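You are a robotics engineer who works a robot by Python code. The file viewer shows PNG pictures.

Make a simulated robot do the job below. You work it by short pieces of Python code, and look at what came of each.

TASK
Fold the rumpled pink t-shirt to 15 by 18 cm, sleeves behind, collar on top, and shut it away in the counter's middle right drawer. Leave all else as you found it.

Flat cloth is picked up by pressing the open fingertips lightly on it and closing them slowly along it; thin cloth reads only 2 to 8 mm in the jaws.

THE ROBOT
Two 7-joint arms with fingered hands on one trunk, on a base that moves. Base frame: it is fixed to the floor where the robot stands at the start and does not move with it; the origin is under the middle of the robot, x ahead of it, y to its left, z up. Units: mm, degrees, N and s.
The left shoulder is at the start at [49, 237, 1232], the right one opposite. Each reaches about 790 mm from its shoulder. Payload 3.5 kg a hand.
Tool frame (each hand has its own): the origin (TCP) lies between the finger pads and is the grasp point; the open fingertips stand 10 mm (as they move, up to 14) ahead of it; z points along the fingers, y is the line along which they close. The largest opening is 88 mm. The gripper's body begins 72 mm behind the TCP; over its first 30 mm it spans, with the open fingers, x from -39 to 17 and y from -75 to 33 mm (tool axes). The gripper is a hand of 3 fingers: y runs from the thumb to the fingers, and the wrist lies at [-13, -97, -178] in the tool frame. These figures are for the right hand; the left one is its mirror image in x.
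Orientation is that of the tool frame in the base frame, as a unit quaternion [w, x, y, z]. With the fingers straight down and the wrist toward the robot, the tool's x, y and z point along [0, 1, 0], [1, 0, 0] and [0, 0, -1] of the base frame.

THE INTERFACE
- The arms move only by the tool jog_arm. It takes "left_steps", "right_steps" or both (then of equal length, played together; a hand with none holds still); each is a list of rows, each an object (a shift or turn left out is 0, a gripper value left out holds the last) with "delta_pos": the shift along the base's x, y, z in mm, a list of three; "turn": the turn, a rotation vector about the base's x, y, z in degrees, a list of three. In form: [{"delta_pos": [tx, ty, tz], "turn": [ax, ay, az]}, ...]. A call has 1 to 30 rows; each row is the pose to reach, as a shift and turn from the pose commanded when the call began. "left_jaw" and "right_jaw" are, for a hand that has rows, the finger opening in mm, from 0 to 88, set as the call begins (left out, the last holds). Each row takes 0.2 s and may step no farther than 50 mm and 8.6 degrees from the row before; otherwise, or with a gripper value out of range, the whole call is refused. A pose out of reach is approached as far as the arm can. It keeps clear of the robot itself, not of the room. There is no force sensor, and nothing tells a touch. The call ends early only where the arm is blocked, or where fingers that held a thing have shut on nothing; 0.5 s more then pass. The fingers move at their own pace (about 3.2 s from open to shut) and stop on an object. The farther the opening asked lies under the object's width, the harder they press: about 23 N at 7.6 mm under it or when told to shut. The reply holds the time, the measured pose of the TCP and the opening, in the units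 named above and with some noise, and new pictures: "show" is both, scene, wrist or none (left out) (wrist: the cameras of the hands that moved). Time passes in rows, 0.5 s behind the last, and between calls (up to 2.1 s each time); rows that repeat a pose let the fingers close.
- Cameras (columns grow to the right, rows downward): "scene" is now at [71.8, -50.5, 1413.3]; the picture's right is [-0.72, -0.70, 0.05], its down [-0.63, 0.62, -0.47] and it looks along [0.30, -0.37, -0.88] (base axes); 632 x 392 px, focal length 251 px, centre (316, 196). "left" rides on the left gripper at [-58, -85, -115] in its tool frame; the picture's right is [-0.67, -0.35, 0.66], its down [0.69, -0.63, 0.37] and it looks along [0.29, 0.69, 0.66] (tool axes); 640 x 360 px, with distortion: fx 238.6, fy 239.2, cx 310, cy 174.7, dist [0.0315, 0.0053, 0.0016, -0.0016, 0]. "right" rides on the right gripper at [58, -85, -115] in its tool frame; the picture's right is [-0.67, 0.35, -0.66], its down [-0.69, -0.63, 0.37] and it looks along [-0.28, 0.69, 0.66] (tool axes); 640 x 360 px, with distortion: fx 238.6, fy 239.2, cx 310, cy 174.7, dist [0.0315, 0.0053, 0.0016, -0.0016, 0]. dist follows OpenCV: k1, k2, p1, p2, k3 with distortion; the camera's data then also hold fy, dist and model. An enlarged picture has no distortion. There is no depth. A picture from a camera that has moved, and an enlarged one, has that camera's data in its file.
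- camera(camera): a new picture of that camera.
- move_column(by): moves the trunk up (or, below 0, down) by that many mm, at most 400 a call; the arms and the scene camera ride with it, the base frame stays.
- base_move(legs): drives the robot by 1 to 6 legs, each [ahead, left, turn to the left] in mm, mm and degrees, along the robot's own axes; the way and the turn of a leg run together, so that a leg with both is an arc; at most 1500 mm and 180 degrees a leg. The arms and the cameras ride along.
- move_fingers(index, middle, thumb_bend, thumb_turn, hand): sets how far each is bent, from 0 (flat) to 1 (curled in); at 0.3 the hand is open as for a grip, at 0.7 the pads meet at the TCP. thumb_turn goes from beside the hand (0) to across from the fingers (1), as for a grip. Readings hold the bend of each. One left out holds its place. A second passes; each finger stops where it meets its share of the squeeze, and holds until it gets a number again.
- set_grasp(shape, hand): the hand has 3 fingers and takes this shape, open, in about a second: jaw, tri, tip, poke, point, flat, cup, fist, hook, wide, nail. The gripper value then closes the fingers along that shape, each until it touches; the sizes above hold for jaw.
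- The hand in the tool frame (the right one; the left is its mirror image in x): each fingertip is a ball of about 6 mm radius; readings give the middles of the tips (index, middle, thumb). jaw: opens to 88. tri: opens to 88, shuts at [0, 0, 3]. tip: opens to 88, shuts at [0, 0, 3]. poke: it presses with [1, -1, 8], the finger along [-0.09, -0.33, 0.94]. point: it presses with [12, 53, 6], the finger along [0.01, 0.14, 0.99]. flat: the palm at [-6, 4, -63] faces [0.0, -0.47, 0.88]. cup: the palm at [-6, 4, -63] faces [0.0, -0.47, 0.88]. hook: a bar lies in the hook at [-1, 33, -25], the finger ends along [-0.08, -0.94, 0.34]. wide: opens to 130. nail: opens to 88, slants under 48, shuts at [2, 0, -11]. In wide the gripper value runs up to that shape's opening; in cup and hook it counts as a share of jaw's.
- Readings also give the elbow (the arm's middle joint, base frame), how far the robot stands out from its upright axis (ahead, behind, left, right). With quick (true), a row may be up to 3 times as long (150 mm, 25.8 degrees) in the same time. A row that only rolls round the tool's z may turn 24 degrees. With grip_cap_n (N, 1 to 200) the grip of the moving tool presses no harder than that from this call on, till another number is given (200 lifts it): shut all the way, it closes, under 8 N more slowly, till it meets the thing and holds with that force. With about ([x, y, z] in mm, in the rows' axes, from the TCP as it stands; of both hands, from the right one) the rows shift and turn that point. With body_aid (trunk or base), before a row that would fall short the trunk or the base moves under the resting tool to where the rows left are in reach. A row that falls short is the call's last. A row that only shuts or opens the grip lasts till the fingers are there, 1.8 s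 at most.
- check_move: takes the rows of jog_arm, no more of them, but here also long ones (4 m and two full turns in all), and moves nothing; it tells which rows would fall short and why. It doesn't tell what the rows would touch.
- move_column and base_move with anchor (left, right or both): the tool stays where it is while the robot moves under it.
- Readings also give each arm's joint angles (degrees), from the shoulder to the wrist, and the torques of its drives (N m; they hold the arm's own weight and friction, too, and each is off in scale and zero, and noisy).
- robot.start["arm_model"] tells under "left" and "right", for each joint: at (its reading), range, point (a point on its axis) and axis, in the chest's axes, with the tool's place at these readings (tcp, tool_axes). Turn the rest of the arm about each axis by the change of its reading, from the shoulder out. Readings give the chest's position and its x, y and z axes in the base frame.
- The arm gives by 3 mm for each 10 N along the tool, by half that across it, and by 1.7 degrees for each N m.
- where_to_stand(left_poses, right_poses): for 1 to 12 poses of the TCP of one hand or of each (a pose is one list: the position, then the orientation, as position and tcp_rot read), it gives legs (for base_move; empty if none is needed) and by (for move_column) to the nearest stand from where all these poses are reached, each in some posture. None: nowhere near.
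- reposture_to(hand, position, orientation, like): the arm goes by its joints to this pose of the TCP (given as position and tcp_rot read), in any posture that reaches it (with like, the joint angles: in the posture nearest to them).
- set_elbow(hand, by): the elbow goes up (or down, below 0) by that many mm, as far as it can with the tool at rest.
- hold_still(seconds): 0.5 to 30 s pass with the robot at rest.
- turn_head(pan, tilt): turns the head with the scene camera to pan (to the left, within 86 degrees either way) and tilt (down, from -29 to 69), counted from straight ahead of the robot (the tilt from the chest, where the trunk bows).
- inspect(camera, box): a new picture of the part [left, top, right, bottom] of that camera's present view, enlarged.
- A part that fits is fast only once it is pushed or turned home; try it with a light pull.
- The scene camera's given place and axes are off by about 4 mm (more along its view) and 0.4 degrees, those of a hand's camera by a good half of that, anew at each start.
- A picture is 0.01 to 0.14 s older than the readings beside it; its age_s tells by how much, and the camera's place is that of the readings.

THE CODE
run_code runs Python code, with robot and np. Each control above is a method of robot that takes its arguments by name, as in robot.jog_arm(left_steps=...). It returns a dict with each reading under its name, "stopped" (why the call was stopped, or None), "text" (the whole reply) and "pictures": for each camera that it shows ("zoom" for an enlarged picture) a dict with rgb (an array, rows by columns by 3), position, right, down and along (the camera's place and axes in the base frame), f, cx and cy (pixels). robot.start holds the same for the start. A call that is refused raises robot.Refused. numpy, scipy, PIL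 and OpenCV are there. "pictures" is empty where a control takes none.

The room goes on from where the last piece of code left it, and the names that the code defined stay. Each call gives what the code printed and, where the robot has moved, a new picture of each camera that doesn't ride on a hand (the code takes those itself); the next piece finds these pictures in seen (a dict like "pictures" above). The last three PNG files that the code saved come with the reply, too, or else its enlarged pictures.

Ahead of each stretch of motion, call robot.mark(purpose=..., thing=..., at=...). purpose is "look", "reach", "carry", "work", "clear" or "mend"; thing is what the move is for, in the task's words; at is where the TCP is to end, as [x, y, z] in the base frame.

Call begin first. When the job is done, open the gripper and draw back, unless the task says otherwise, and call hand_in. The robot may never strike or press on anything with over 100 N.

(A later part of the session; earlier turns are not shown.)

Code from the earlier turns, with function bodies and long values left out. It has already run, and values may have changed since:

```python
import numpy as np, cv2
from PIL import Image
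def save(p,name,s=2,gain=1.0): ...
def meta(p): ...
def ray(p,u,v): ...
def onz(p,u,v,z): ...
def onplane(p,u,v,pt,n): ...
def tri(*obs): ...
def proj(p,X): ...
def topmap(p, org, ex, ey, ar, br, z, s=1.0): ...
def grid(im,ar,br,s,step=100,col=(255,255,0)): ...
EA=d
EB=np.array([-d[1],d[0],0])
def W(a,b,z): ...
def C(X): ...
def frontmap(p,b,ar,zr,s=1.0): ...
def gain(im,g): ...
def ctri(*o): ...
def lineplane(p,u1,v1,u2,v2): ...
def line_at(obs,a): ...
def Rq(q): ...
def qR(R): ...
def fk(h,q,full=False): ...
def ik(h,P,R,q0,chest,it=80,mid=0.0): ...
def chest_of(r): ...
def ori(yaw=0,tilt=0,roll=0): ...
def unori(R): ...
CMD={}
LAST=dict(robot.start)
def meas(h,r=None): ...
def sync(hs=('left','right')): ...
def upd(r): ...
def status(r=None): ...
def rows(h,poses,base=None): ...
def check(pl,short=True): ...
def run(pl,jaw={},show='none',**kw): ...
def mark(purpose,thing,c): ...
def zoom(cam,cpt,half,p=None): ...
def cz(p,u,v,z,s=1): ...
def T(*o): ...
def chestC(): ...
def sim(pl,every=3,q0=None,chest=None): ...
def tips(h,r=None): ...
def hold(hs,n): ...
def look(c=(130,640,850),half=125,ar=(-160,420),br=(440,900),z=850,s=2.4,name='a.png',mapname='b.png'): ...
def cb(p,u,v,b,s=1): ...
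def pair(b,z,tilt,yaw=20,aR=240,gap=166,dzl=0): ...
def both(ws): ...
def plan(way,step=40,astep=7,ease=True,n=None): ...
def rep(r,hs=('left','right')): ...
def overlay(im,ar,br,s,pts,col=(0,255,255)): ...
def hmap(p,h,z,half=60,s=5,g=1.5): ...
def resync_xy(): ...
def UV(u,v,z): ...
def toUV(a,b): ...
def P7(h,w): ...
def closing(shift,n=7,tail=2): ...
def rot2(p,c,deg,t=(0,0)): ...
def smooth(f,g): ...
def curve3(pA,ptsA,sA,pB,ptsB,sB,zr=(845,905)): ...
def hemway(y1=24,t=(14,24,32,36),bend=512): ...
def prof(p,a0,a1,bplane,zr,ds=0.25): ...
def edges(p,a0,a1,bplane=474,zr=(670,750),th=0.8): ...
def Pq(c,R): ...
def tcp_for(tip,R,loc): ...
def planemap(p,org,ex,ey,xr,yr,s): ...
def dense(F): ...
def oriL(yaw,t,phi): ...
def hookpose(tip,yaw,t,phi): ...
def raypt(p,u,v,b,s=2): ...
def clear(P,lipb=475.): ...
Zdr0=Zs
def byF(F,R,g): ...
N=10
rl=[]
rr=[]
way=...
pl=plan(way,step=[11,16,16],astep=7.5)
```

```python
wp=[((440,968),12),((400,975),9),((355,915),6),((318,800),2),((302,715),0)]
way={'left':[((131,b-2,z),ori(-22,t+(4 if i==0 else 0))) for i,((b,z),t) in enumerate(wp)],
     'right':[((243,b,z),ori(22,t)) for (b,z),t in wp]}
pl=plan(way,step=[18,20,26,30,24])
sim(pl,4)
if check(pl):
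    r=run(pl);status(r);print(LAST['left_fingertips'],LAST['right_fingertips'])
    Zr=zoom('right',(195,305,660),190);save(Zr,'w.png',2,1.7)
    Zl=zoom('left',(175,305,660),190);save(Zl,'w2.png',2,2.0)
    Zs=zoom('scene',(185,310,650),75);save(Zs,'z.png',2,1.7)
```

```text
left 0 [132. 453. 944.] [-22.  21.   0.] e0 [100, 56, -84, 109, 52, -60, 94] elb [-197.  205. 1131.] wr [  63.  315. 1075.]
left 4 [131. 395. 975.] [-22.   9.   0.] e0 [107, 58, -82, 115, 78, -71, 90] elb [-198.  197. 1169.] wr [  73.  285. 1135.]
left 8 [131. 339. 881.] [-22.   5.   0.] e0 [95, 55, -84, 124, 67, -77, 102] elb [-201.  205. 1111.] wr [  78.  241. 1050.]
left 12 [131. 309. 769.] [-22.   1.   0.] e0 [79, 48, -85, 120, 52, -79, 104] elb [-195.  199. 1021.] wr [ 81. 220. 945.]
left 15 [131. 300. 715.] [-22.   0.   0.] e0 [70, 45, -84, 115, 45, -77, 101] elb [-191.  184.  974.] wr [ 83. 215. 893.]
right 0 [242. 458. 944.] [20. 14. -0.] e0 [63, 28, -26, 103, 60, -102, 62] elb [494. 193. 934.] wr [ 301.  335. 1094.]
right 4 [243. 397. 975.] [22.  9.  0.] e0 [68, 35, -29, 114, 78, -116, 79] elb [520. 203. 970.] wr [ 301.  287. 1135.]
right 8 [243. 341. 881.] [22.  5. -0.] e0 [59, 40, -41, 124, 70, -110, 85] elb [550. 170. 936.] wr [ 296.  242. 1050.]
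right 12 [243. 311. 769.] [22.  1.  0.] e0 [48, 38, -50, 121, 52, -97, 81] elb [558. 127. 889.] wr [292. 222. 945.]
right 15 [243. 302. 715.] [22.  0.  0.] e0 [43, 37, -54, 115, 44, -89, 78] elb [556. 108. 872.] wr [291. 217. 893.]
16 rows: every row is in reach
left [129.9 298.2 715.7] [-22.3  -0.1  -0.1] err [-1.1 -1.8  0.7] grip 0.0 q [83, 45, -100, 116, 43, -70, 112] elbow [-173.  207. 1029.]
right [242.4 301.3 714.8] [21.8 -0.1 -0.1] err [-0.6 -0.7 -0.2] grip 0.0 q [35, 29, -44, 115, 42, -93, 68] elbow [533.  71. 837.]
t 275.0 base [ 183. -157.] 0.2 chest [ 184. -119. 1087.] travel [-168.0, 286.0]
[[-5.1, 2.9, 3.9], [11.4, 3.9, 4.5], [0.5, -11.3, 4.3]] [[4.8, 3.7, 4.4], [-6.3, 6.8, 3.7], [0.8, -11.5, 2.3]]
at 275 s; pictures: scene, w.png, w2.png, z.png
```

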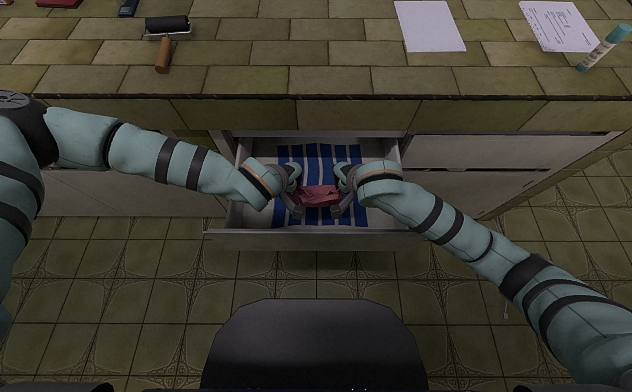

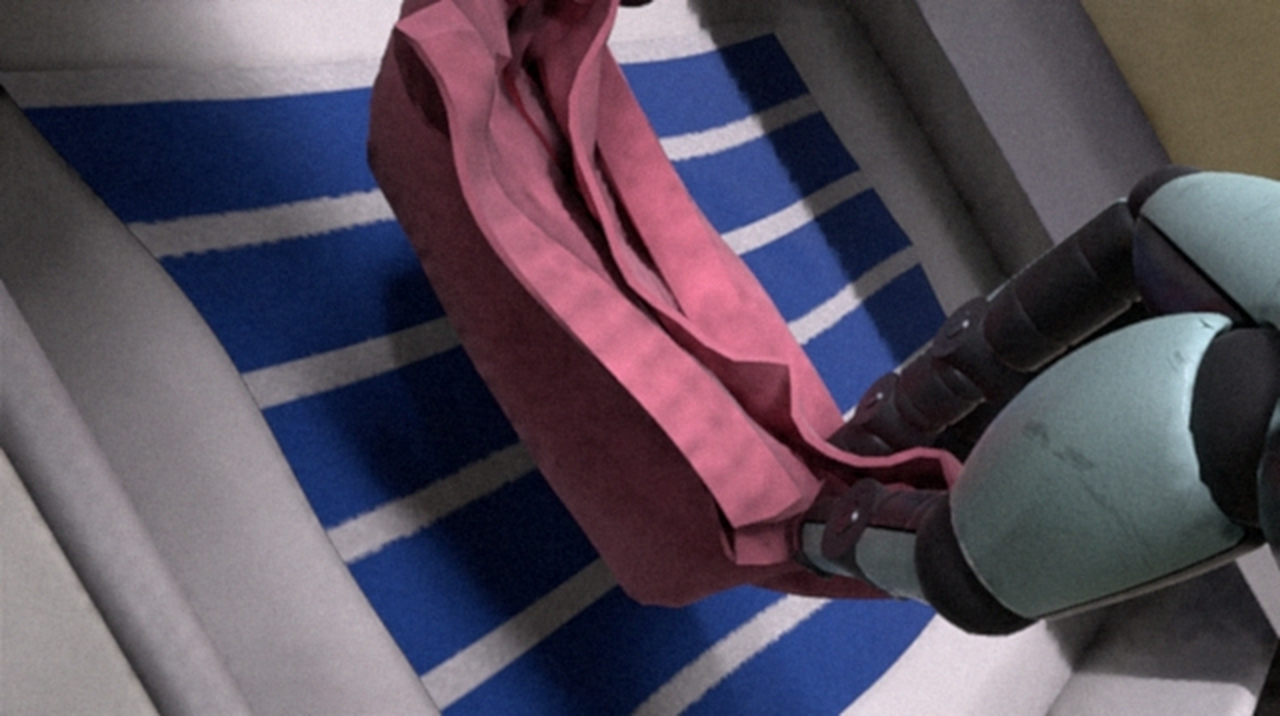

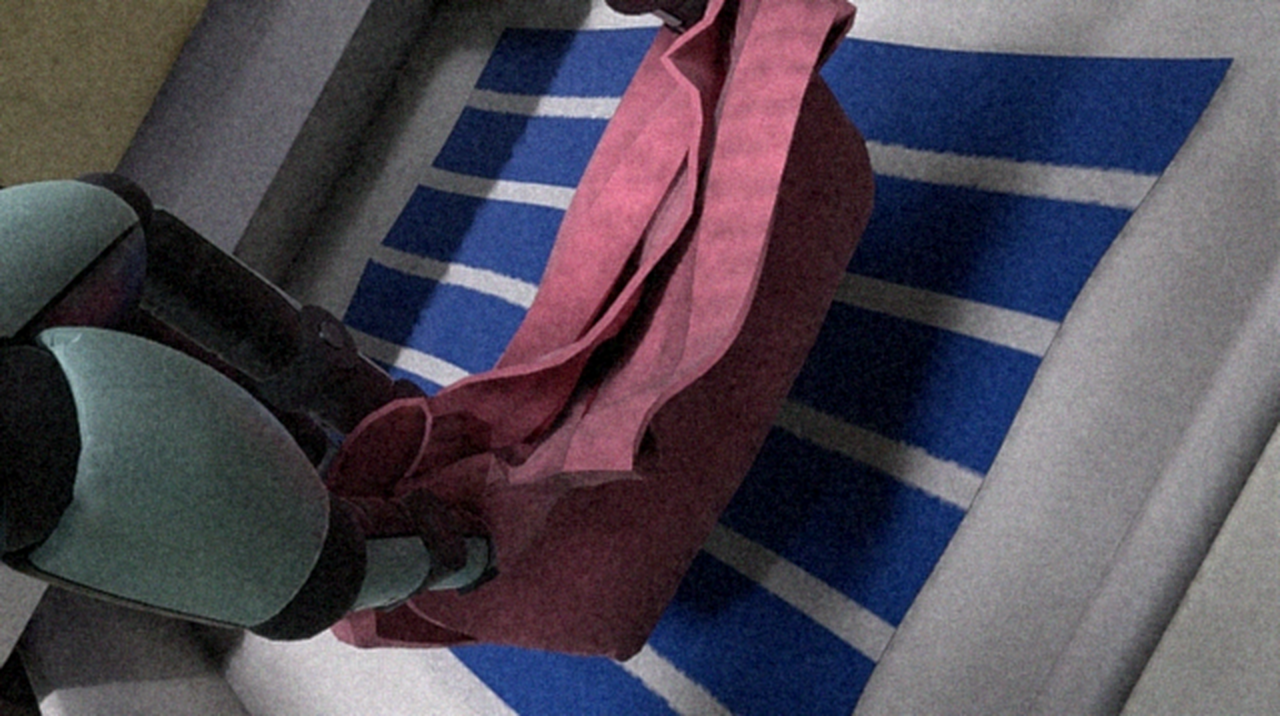

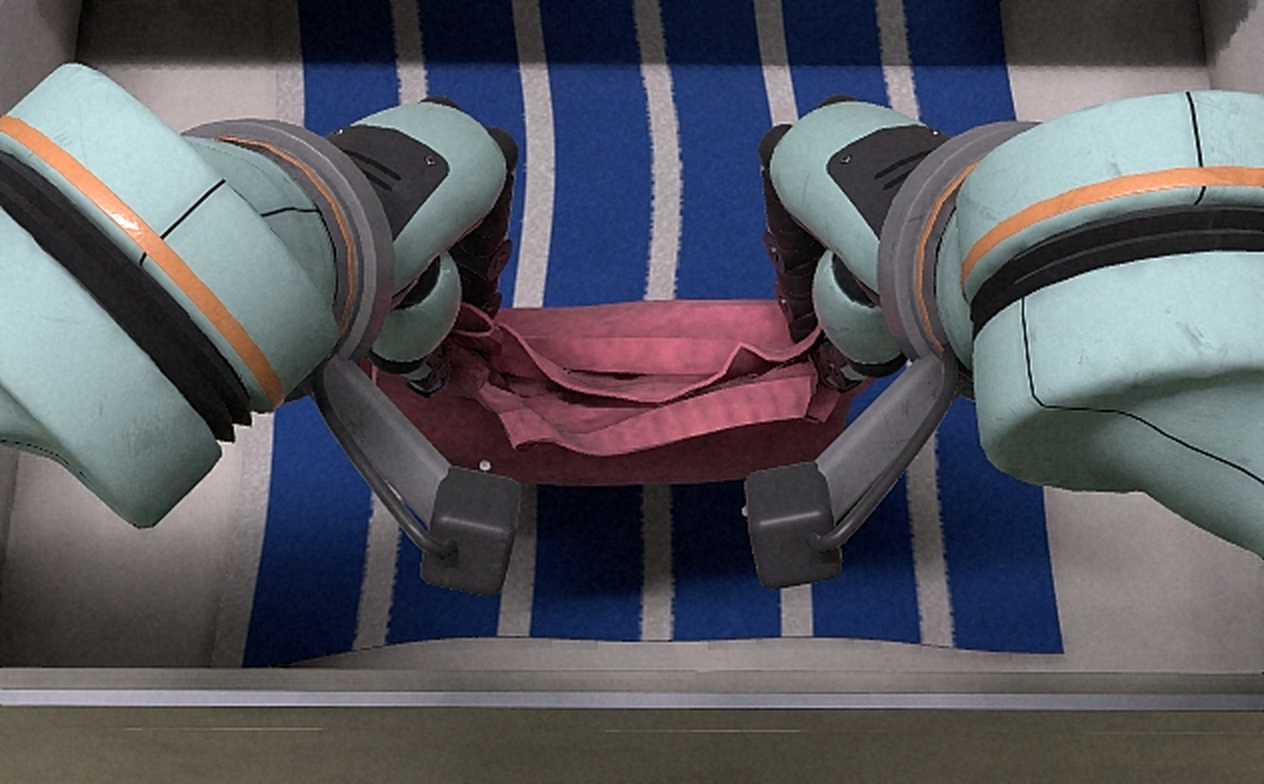

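```python
print('floor farL',T((Zr,775,35,2),(Zdr0,470,195,2)),'nearL',T((Zr,22,107,2),(Zs,243,667,2)))
print('floor farR',T((Zl,504,29,2),(Zdr0,824,188,2)),'nearR',T((Zl,1233,59,2),(Zs,1063,653,2)))
print('stripe',T((Zr,245,373,2),(Zl,895,628,2),(Zs,527,636,2)),T((Zr,331,528,2),(Zl,968,512,2),(Zs,640,640,2)))
print('cornerL',T((Zr,368,160,2),(Zl,628,658,2)),'cornerR',T((Zr,655,604,2),(Zl,872,170,2)))
print('neckL',T((Zr,395,32,2),(Zl,640,478,2),(Zs,513,450,2)),'neckR',T((Zr,735,563,2),(Zs,812,420,2)))
```

```text
floor farL (array([ 45. , 554. , 547.9]), [1.8, 1.8]) nearL (array([ 45.8, 253.5, 540.8]), [0.0, 0.0])
floor farR (array([330.9, 560. , 552. ]), [2.2, 2.2]) nearR (array([337.4, 259. , 547.4]), [0.5, 0.5])
stripe (array([146.9, 258.6, 569.3]), [2.8, 0.3, 2.8]) (array([188.1, 267.7, 531. ]), [1.9, 2.0, 0.7])
cornerL (array([ 97.8, 312. , 581.8]), [0.0, 0.0]) cornerR (array([252.8, 304. , 616. ]), [0.5, 0.5])
neckL (array([149.9, 259. , 723.3]), [1.5, 1.1, 1.0]) neckR (array([236.4, 266.1, 725.3]), [2.3, 2.3])
at 275 s; pictures: none, as the robot has not moved
```

```python
mark('carry','folded t-shirt onto the drawer floor, collar on top',(243,408,570))
r=upd(robot.move_column(by=-28));status(r);print(r['stopped'])
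for h in CMD: CMD[h]=(CMD[h][0]+np.array([0,0,-28.]),CMD[h][1])
print(meas('left')[0],meas('right')[0],CMD['left'][0],CMD['right'][0])
wp=[((282,684),0),((285,672),-1),((325,655),-6),((368,620),-12),((396,588),-17),((406,574),-19)]
way={'left':[((131,b-2,z),ori(-24,t)) for ((b,z),t) in wp],'right':[((243,b,z),ori(24,t)) for (b,z),t in wp]}
pl=plan(way,step=[14,10,16,18,16,10])
sim(pl,4);ok=check(pl)
```

```text
left [130.1 297.4 689.2] [-22.6  -0.1  -0.2] err [ -0.9  -2.6 -25.8] grip 0.0 q [51, 40, -61, 119, 45, -89, 86] elbow [-196.  134.  862.]
right [242.1 300.7 688.6] [22.  -0.2  0.1] err [ -0.9  -1.3 -26.4] grip 0.0 q [26, 15, -30, 118, 37, -100, 52] elbow [476.  24. 761.]
t 276.2 base [ 183. -157.] 0.2 chest [ 184. -107. 1056.] travel [-140.0, 314.0]
None
[130.14698097 297.3768709  689.2       ] [242.14105683 300.71408114 688.6       ] [131. 300. 687.] [243. 302. 687.]
left 0 [131. 291. 687.] [-23.   0.   0.] e0 [51, 40, -62, 119, 44, -90, 86] elb [-195.  132.  857.] wr [ 82. 207. 864.]
left 4 [131. 306. 661.] [-24.  -4.   0.] e0 [52, 38, -62, 111, 47, -85, 80] elb [-185.  140.  857.] wr [ 85. 235. 846.]
left 8 [131. 366. 620.] [-24. -12.  -0.] e0 [59, 31, -63, 87, 57, -76, 65] elb [-145.  169.  866.] wr [ 96. 318. 814.]
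left 12 [131. 402. 577.] [-24. -18.   0.] e0 [64, 22, -63, 62, 64, -69, 50] elb [-91. 186. 868.] wr [105. 375. 776.]
left 13 [131. 404. 574.] [-24. -19.  -0.] e0 [64, 21, -63, 60, 64, -68, 48] elb [-86. 186. 868.] wr [106. 378. 774.]
right 0 [243. 293. 687.] [23.  0.  0.] e0 [25, 16, -31, 119, 36, -99, 52] elb [482.  19. 761.] wr [292. 209. 865.]
right 4 [243. 308. 661.] [24. -4. -0.] e0 [29, 18, -32, 111, 40, -97, 52] elb [485.  42. 769.] wr [289. 237. 846.]
right 8 [243. 368. 620.] [ 24. -12.   0.] e0 [41, 17, -33, 88, 46, -90, 47] elb [466. 103. 794.] wr [278. 320. 815.]
right 12 [243. 404. 577.] [ 24. -18.  -0.] e0 [52, 14, -36, 63, 50, -80, 39] elb [434. 146. 822.] wr [269. 377. 776.]
right 13 [243. 406. 574.] [ 24. -19.   0.] e0 [53, 13, -37, 61, 50, -80, 38] elb [432. 150. 825.] wr [268. 380. 774.]
14 rows: every row is in reach
at 277 s; pictures: scene
```

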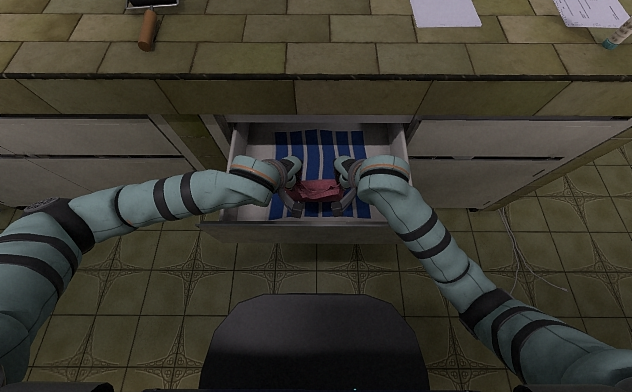

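```python
wp=[((282,684),0),((285,672),-1),((325,655),-5),((368,620),-11),((396,590),-15),((406,576),-17)]
way={'left':[((131,b-2,z),ori(-26,t)) for ((b,z),t) in wp],'right':[((243,b,z),ori(26,t)) for (b,z),t in wp]}
pl=plan(way,step=[14,10,16,18,16,10])
if check(pl):
    r=run(pl);status(r);print(LAST['left_fingertips'],LAST['right_fingertips'])
    Zr=zoom('right',(195,370,560),200);save(Zr,'w.png',2,1.9)
    Zl=zoom('left',(175,370,560),200);save(Zl,'w2.png',2,2.2)
    Zs=zoom('scene',(185,350,560),75);save(Zs,'z.png',2,1.9)
```

```text
14 rows: every row is in reach
left [130.6 402.3 576.8] [-26.5 -17.1  -0.1] err [-0.4 -1.7  0.8] grip 0.0 q [64, 24, -64, 65, 64, -66, 48] elbow [-99. 185. 871.]
right [243.2 406.3 576.2] [ 25.9 -17.    0.1] err [0.2 0.3 0.2] grip 0.0 q [50, 13, -34, 65, 48, -80, 36] elbow [436. 138. 817.]
t 281.3 base [ 183. -157.] 0.2 chest [ 184. -105. 1056.] travel [-140.0, 314.0]
[[-5.1, 2.9, 3.9], [6.4, 4.2, 4.1], [-1.4, -12.1, 4.4]] [[4.8, 3.7, 4.4], [-6.7, 5.2, 2.3], [0.8, -11.5, 2.3]]
at 282 s; pictures: scene, w.png, w2.png, z.png
```

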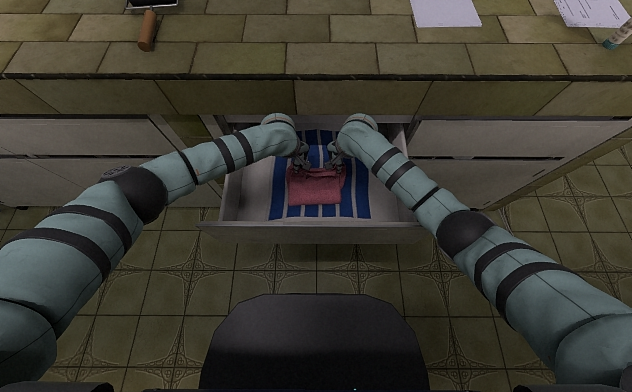

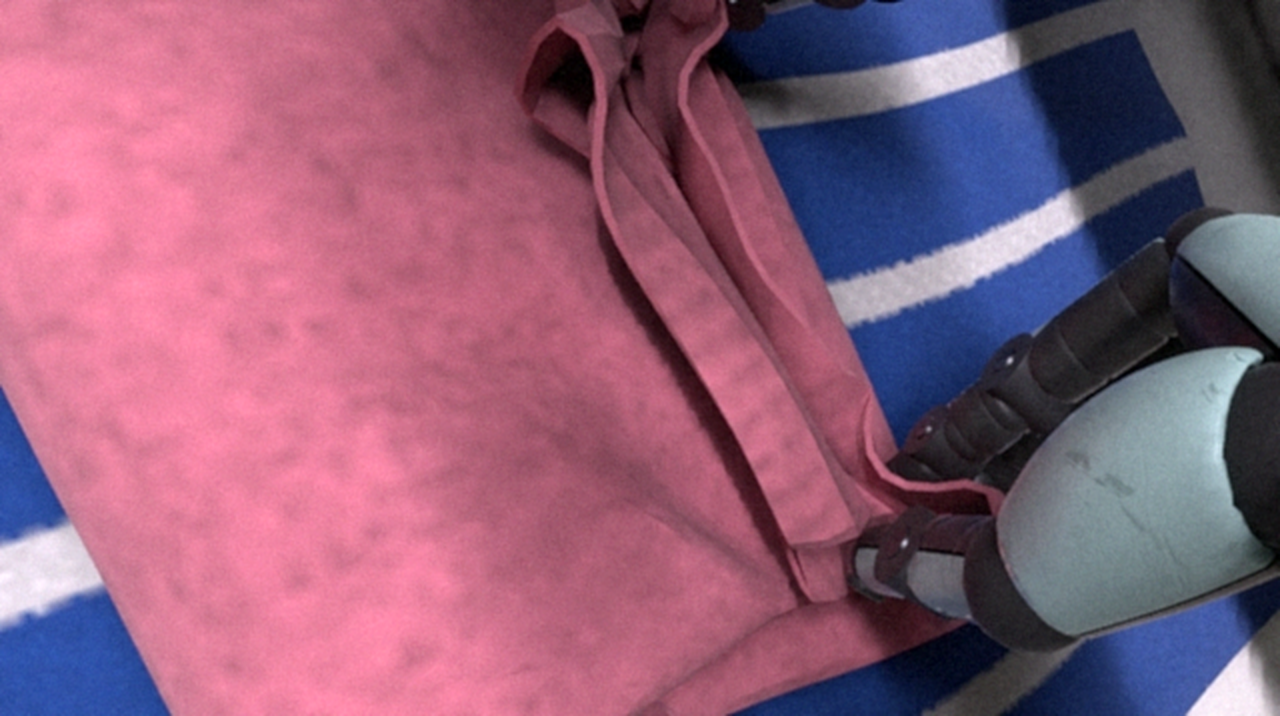

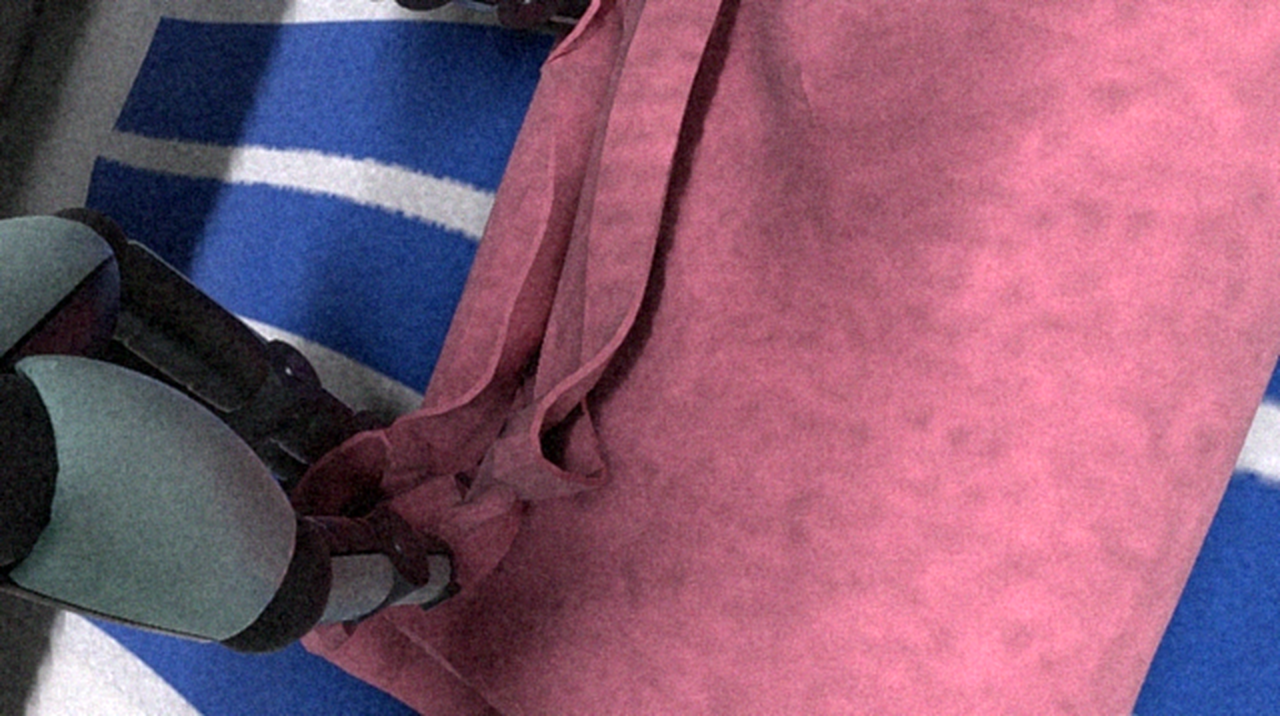

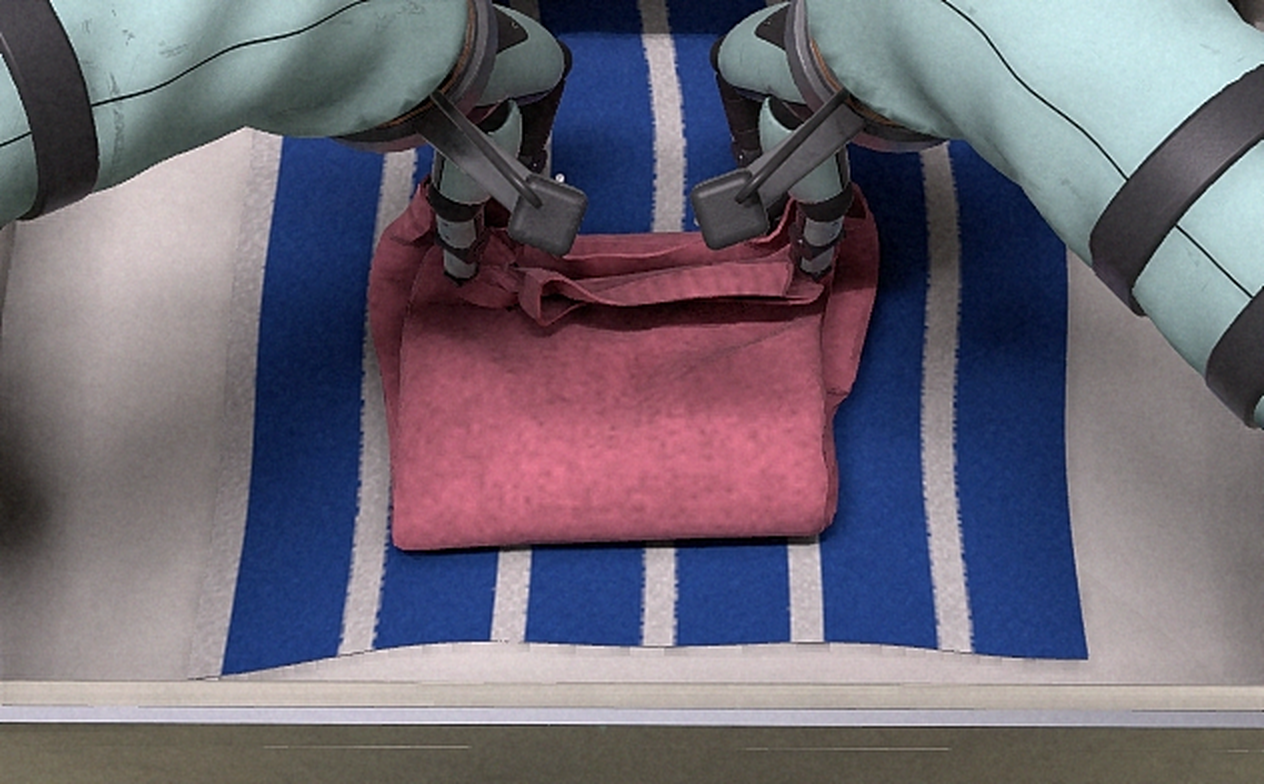

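```python
Image.fromarray(grid(gain(topmap(Zs,[0,0,0],EA,EB,(50,330),(240,500),560,3.4),1.9),(50,330),(240,500),3.4,20)).save('m.png')
print('floor',T((Zl,160,17,2),(Zdr0,824,188,2)),T((Zr,1133,30,2),(Zdr0,470,195,2)))
print('neckL',T((Zr,533,115,2),(Zl,606,482,2),(Zs,541,324,2)),'neckR',T((Zr,810,600,2),(Zs,820,299,2)))
Zr2=zoom('right',(250,405,565),75);save(Zr2,'w.png',2,2.2)
Zl2=zoom('left',(125,400,565),75);save(Zl2,'w2.png',2,2.6)
```

```text
floor (array([295.3, 605.5, 511. ]), [49.1, 49.1]) (array([ 82.8, 595.5, 513.1]), [49.4, 49.4])
neckL (array([151.6, 369.9, 571.3]), [1.0, 2.1, 1.2]) neckR (array([249.4, 382.1, 570.8]), [0.4, 0.4])
at 282 s; pictures: m.png, w.png, w2.png
```

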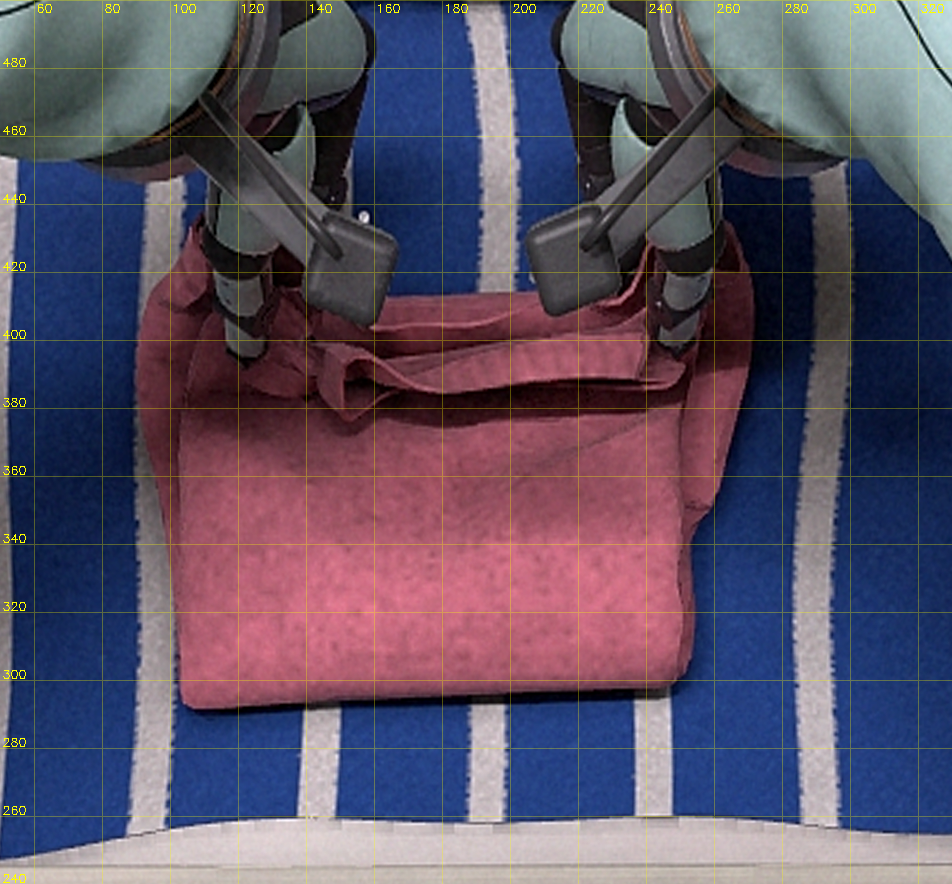

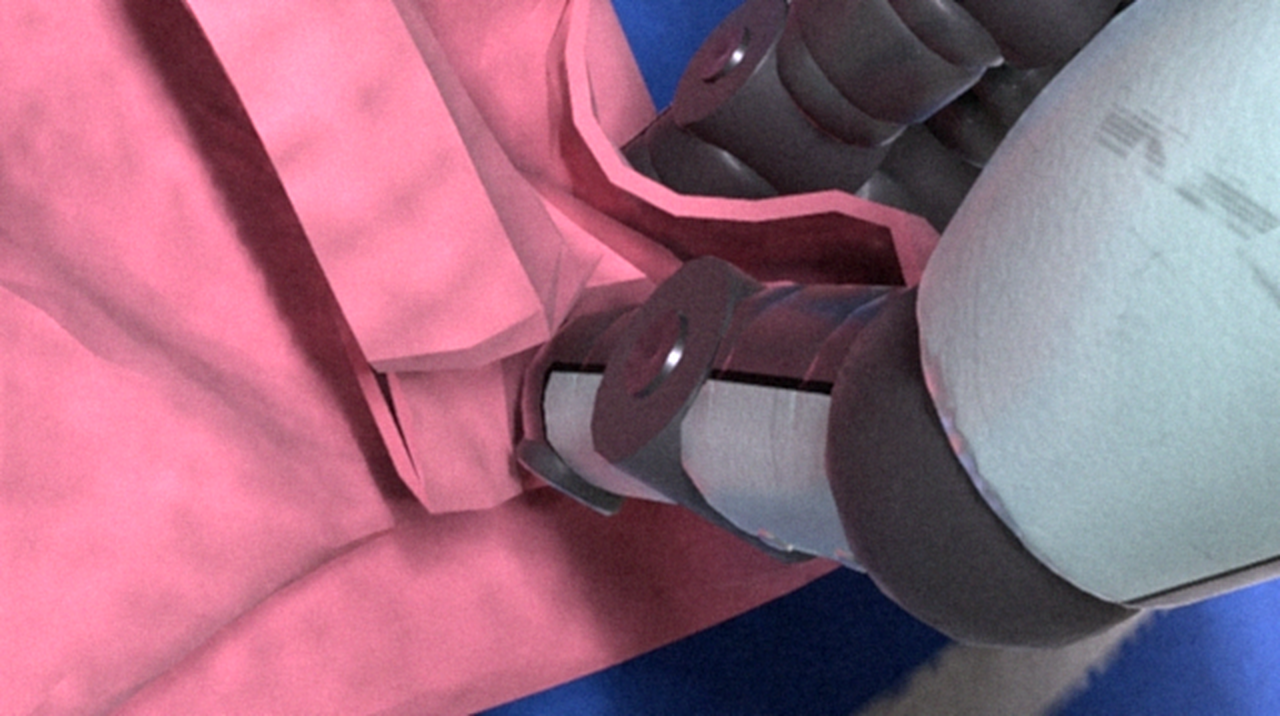

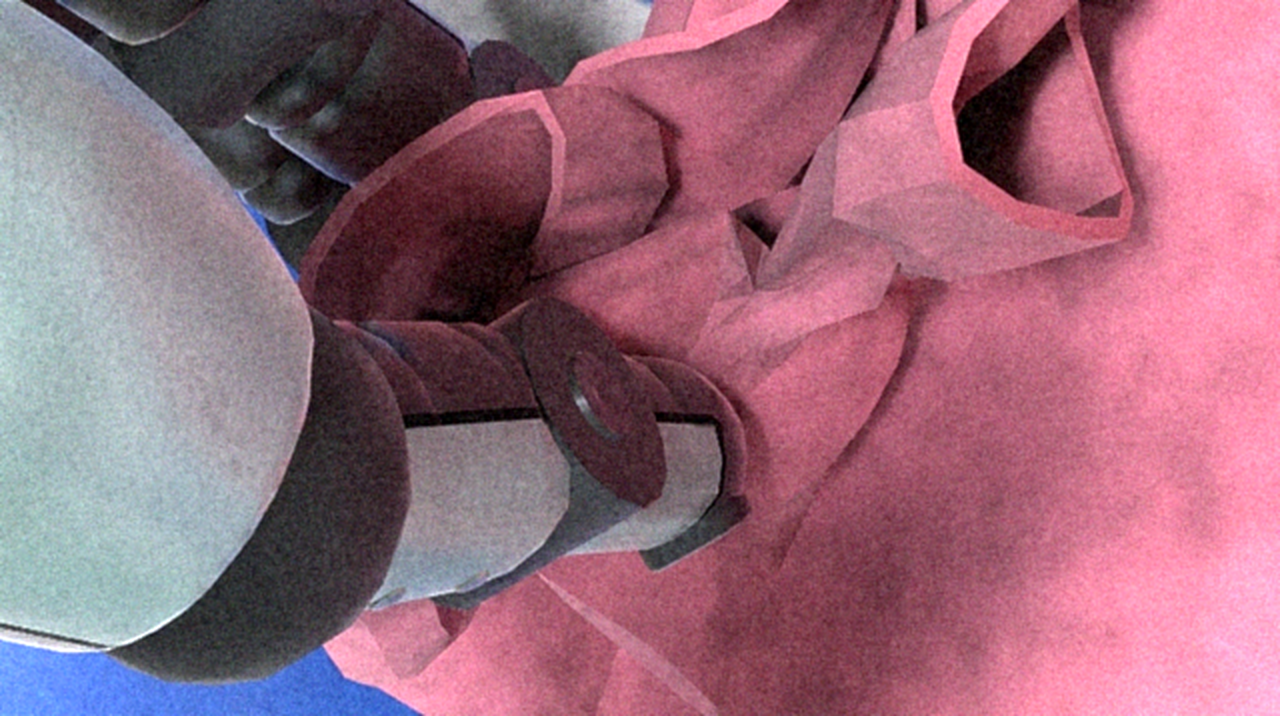

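```python
way={'left':[((134,408,578),ori(-28,-6)),((143,413,575),ori(-31,3))],'right':[((239,410,578),ori(28,-6)),((229,415,575),ori(31,3))]}
pl=plan(way,step=6,astep=5)
mark('work','square the folded t-shirt to 15 cm wide',(229,415,575))
if check(pl):
    r=run(pl);status(r);print(LAST['left_fingertips'],LAST['right_fingertips'])
    Zr=zoom('right',(195,390,560),200);save(Zr,'w.png',2,1.9)
    Zs=zoom('scene',(185,360,560),75);save(Zs,'z.png',2,1.9)
    Image.fromarray(grid(gain(topmap(Zs,[0,0,0],EA,EB,(50,330),(240,500),560,3.4),1.9),(50,330),(240,500),3.4,20)).save('m.png')
```

```text
6 rows: every row is in reach
left [141.9 410.5 575.5] [-31.4   2.7   0.1] err [-1.1 -2.5  0.5] grip 0.0 q [56, 29, -64, 76, 37, -46, 51] elbow [-135.  156.  848.]
right [228.9 414.4 575. ] [30.9  2.7 -0.1] err [-0.1 -0.6  0. ] grip 0.0 q [42, 17, -37, 75, 35, -55, 28] elbow [468. 103. 794.]
t 283.3 base [ 183. -157.] 0.2 chest [ 184. -105. 1055.] travel [-140.0, 314.0]
[[-5.1, 2.9, 3.9], [6.4, 4.2, 4.1], [-1.4, -12.1, 4.4]] [[4.8, 3.7, 4.4], [-7.3, 5.8, 3.5], [0.8, -11.5, 2.3]]
at 284 s; pictures: scene, w.png, z.png, m.png
```

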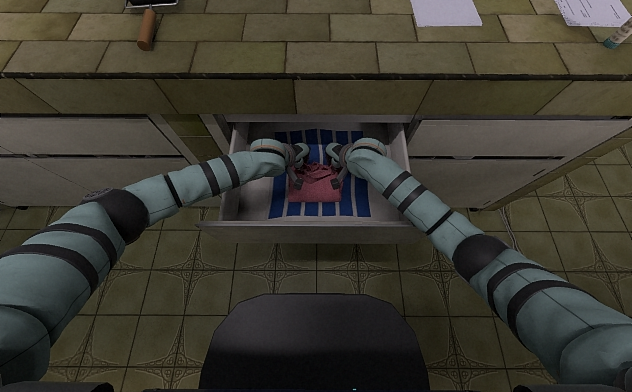

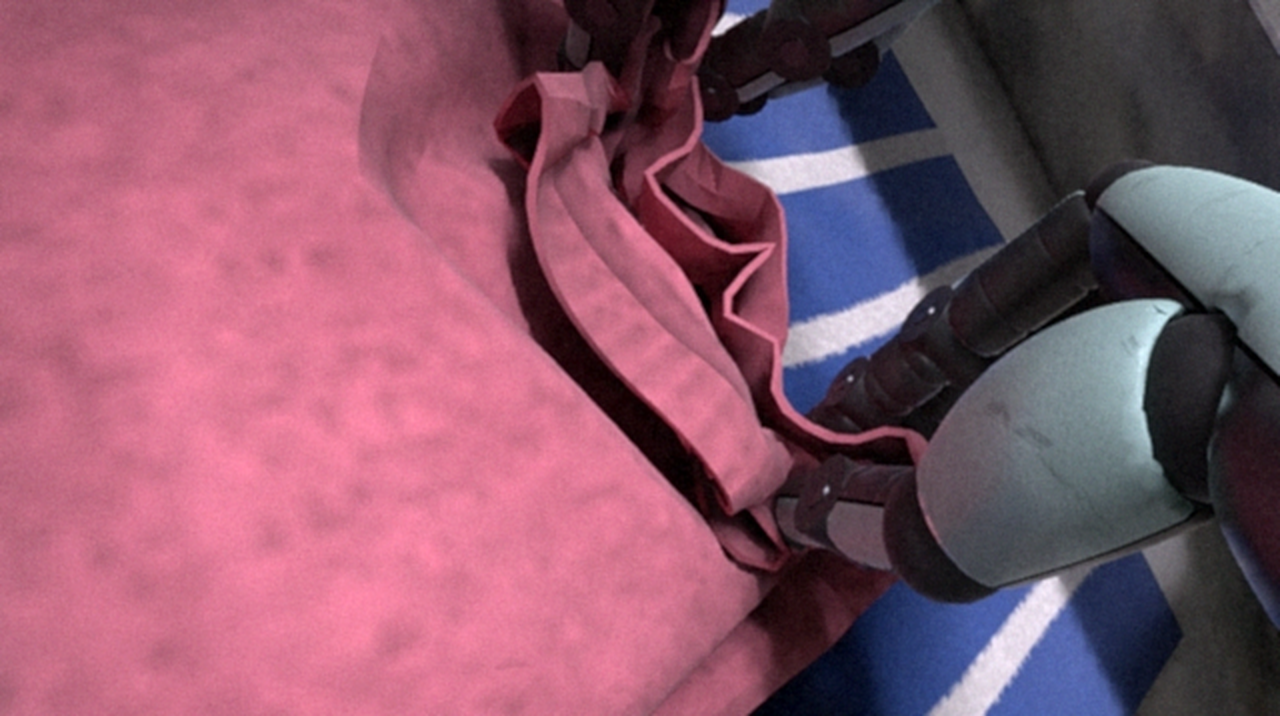

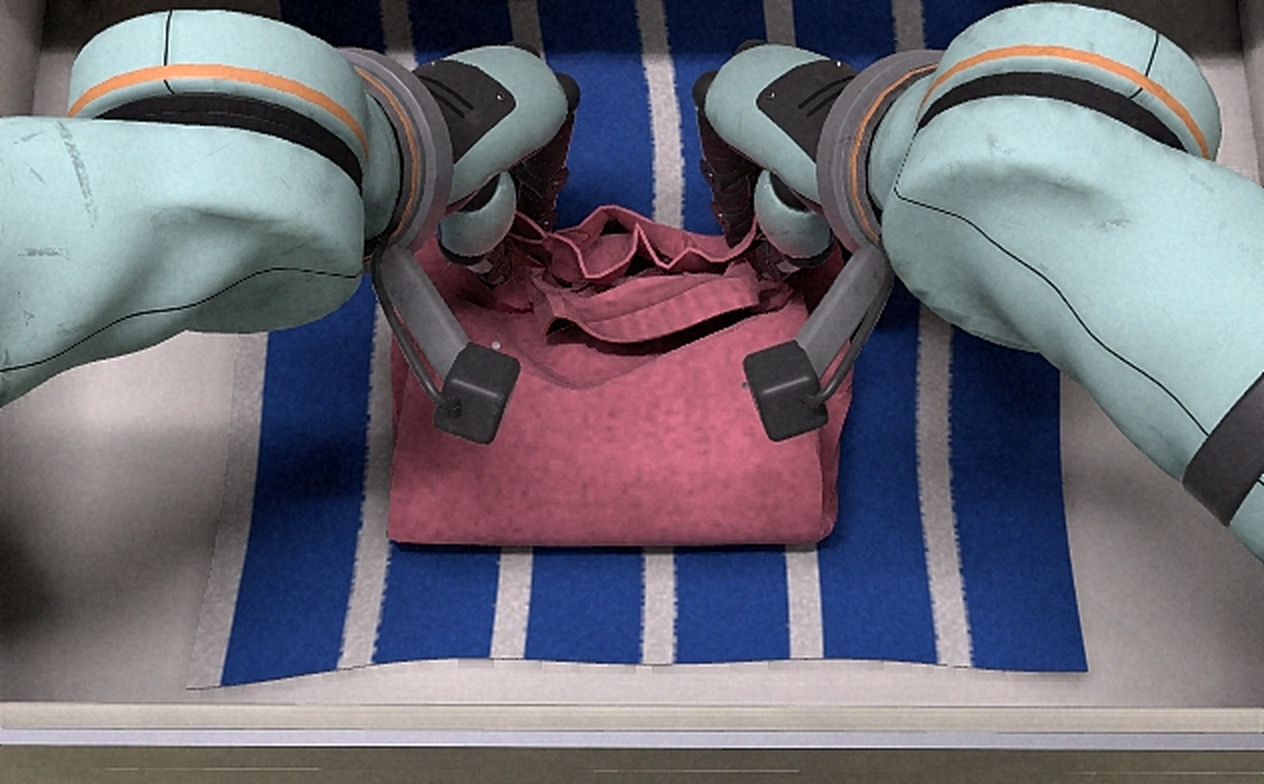

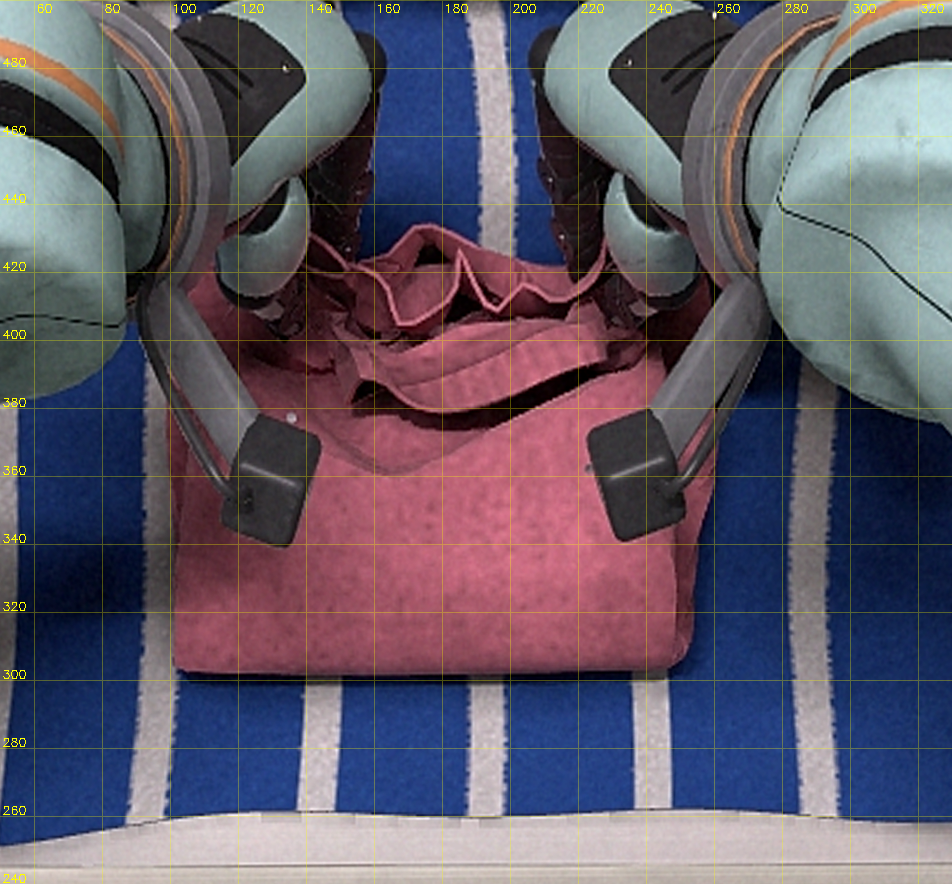

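```python
def byT(Tm,R,g): return (np.array(Tm,float)-R.apply([0,-(g+12.5)/2,3]),R)
TL=CMD['left'][0]+CMD['left'][1].apply([0,-6.25,3]);TR=CMD['right'][0]+CMD['right'][1].apply([0,-6.25,3]);print(TL,TR)
rl=[];rr=[]
for k in range(1,8):
    g=min(30,(k-0.4)*5.4);u=max(0,(k-1.5)/5.5)
    rl.append(byT(TL+[-6*u,-2*u,-3*min(1,k/2)],ori(-31+7*u,3-1*u),g))
    rr.append(byT(TR+[6*u,-2*u,-3*min(1,k/2)],ori(31-7*u,3-1*u),g))
pl={'left':rl,'right':rr}
mark('clear','let go of the t-shirt in the drawer',tuple(rr[-1][0]))
if check(pl):
    r=run(pl,{'left':30,'right':30});status(r);print(tips('left'),tips('right'))
    Zr=zoom('right',(205,410,560),170);save(Zr,'w.png',2,1.9)
    Zl=zoom('left',(165,410,560),170);save(Zl,'w2.png',2,2.2)
    Zs=zoom('scene',(185,380,560),65);save(Zs,'z.png',2,1.9)
```

```text
[139.86628857 407.78462837 571.67701167] [232.13371143 409.78462837 571.67701167]
7 rows: every row is in reach
left [141.7 423.3 573.3] [-24.2   2.    0.1] err [-0.7 -1.7  0.9] grip 30.0 q [55, 25, -61, 72, 34, -51, 58] elbow [-119.  154.  841.]
right [229.5 426.4 572.3] [23.9  1.9 -0.3] err [-0.1 -0.6 -0.1] grip 22.8 q [42, 14, -34, 72, 29, -58, 35] elbow [450. 105. 792.]
t 285.4 base [ 183. -157.] 0.2 chest [ 184. -105. 1055.] travel [-140.0, 314.0]
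[[154.7 441.3 569.4]
 [141.9 446.  571.1]
 [132.8 403.7 570.6]] [[218.4 439.5 569.8]
 [230.5 447.1 570. ]
 [235.  413.8 570.1]]
at 286 s; pictures: scene, w.png, w2.png, z.png
```

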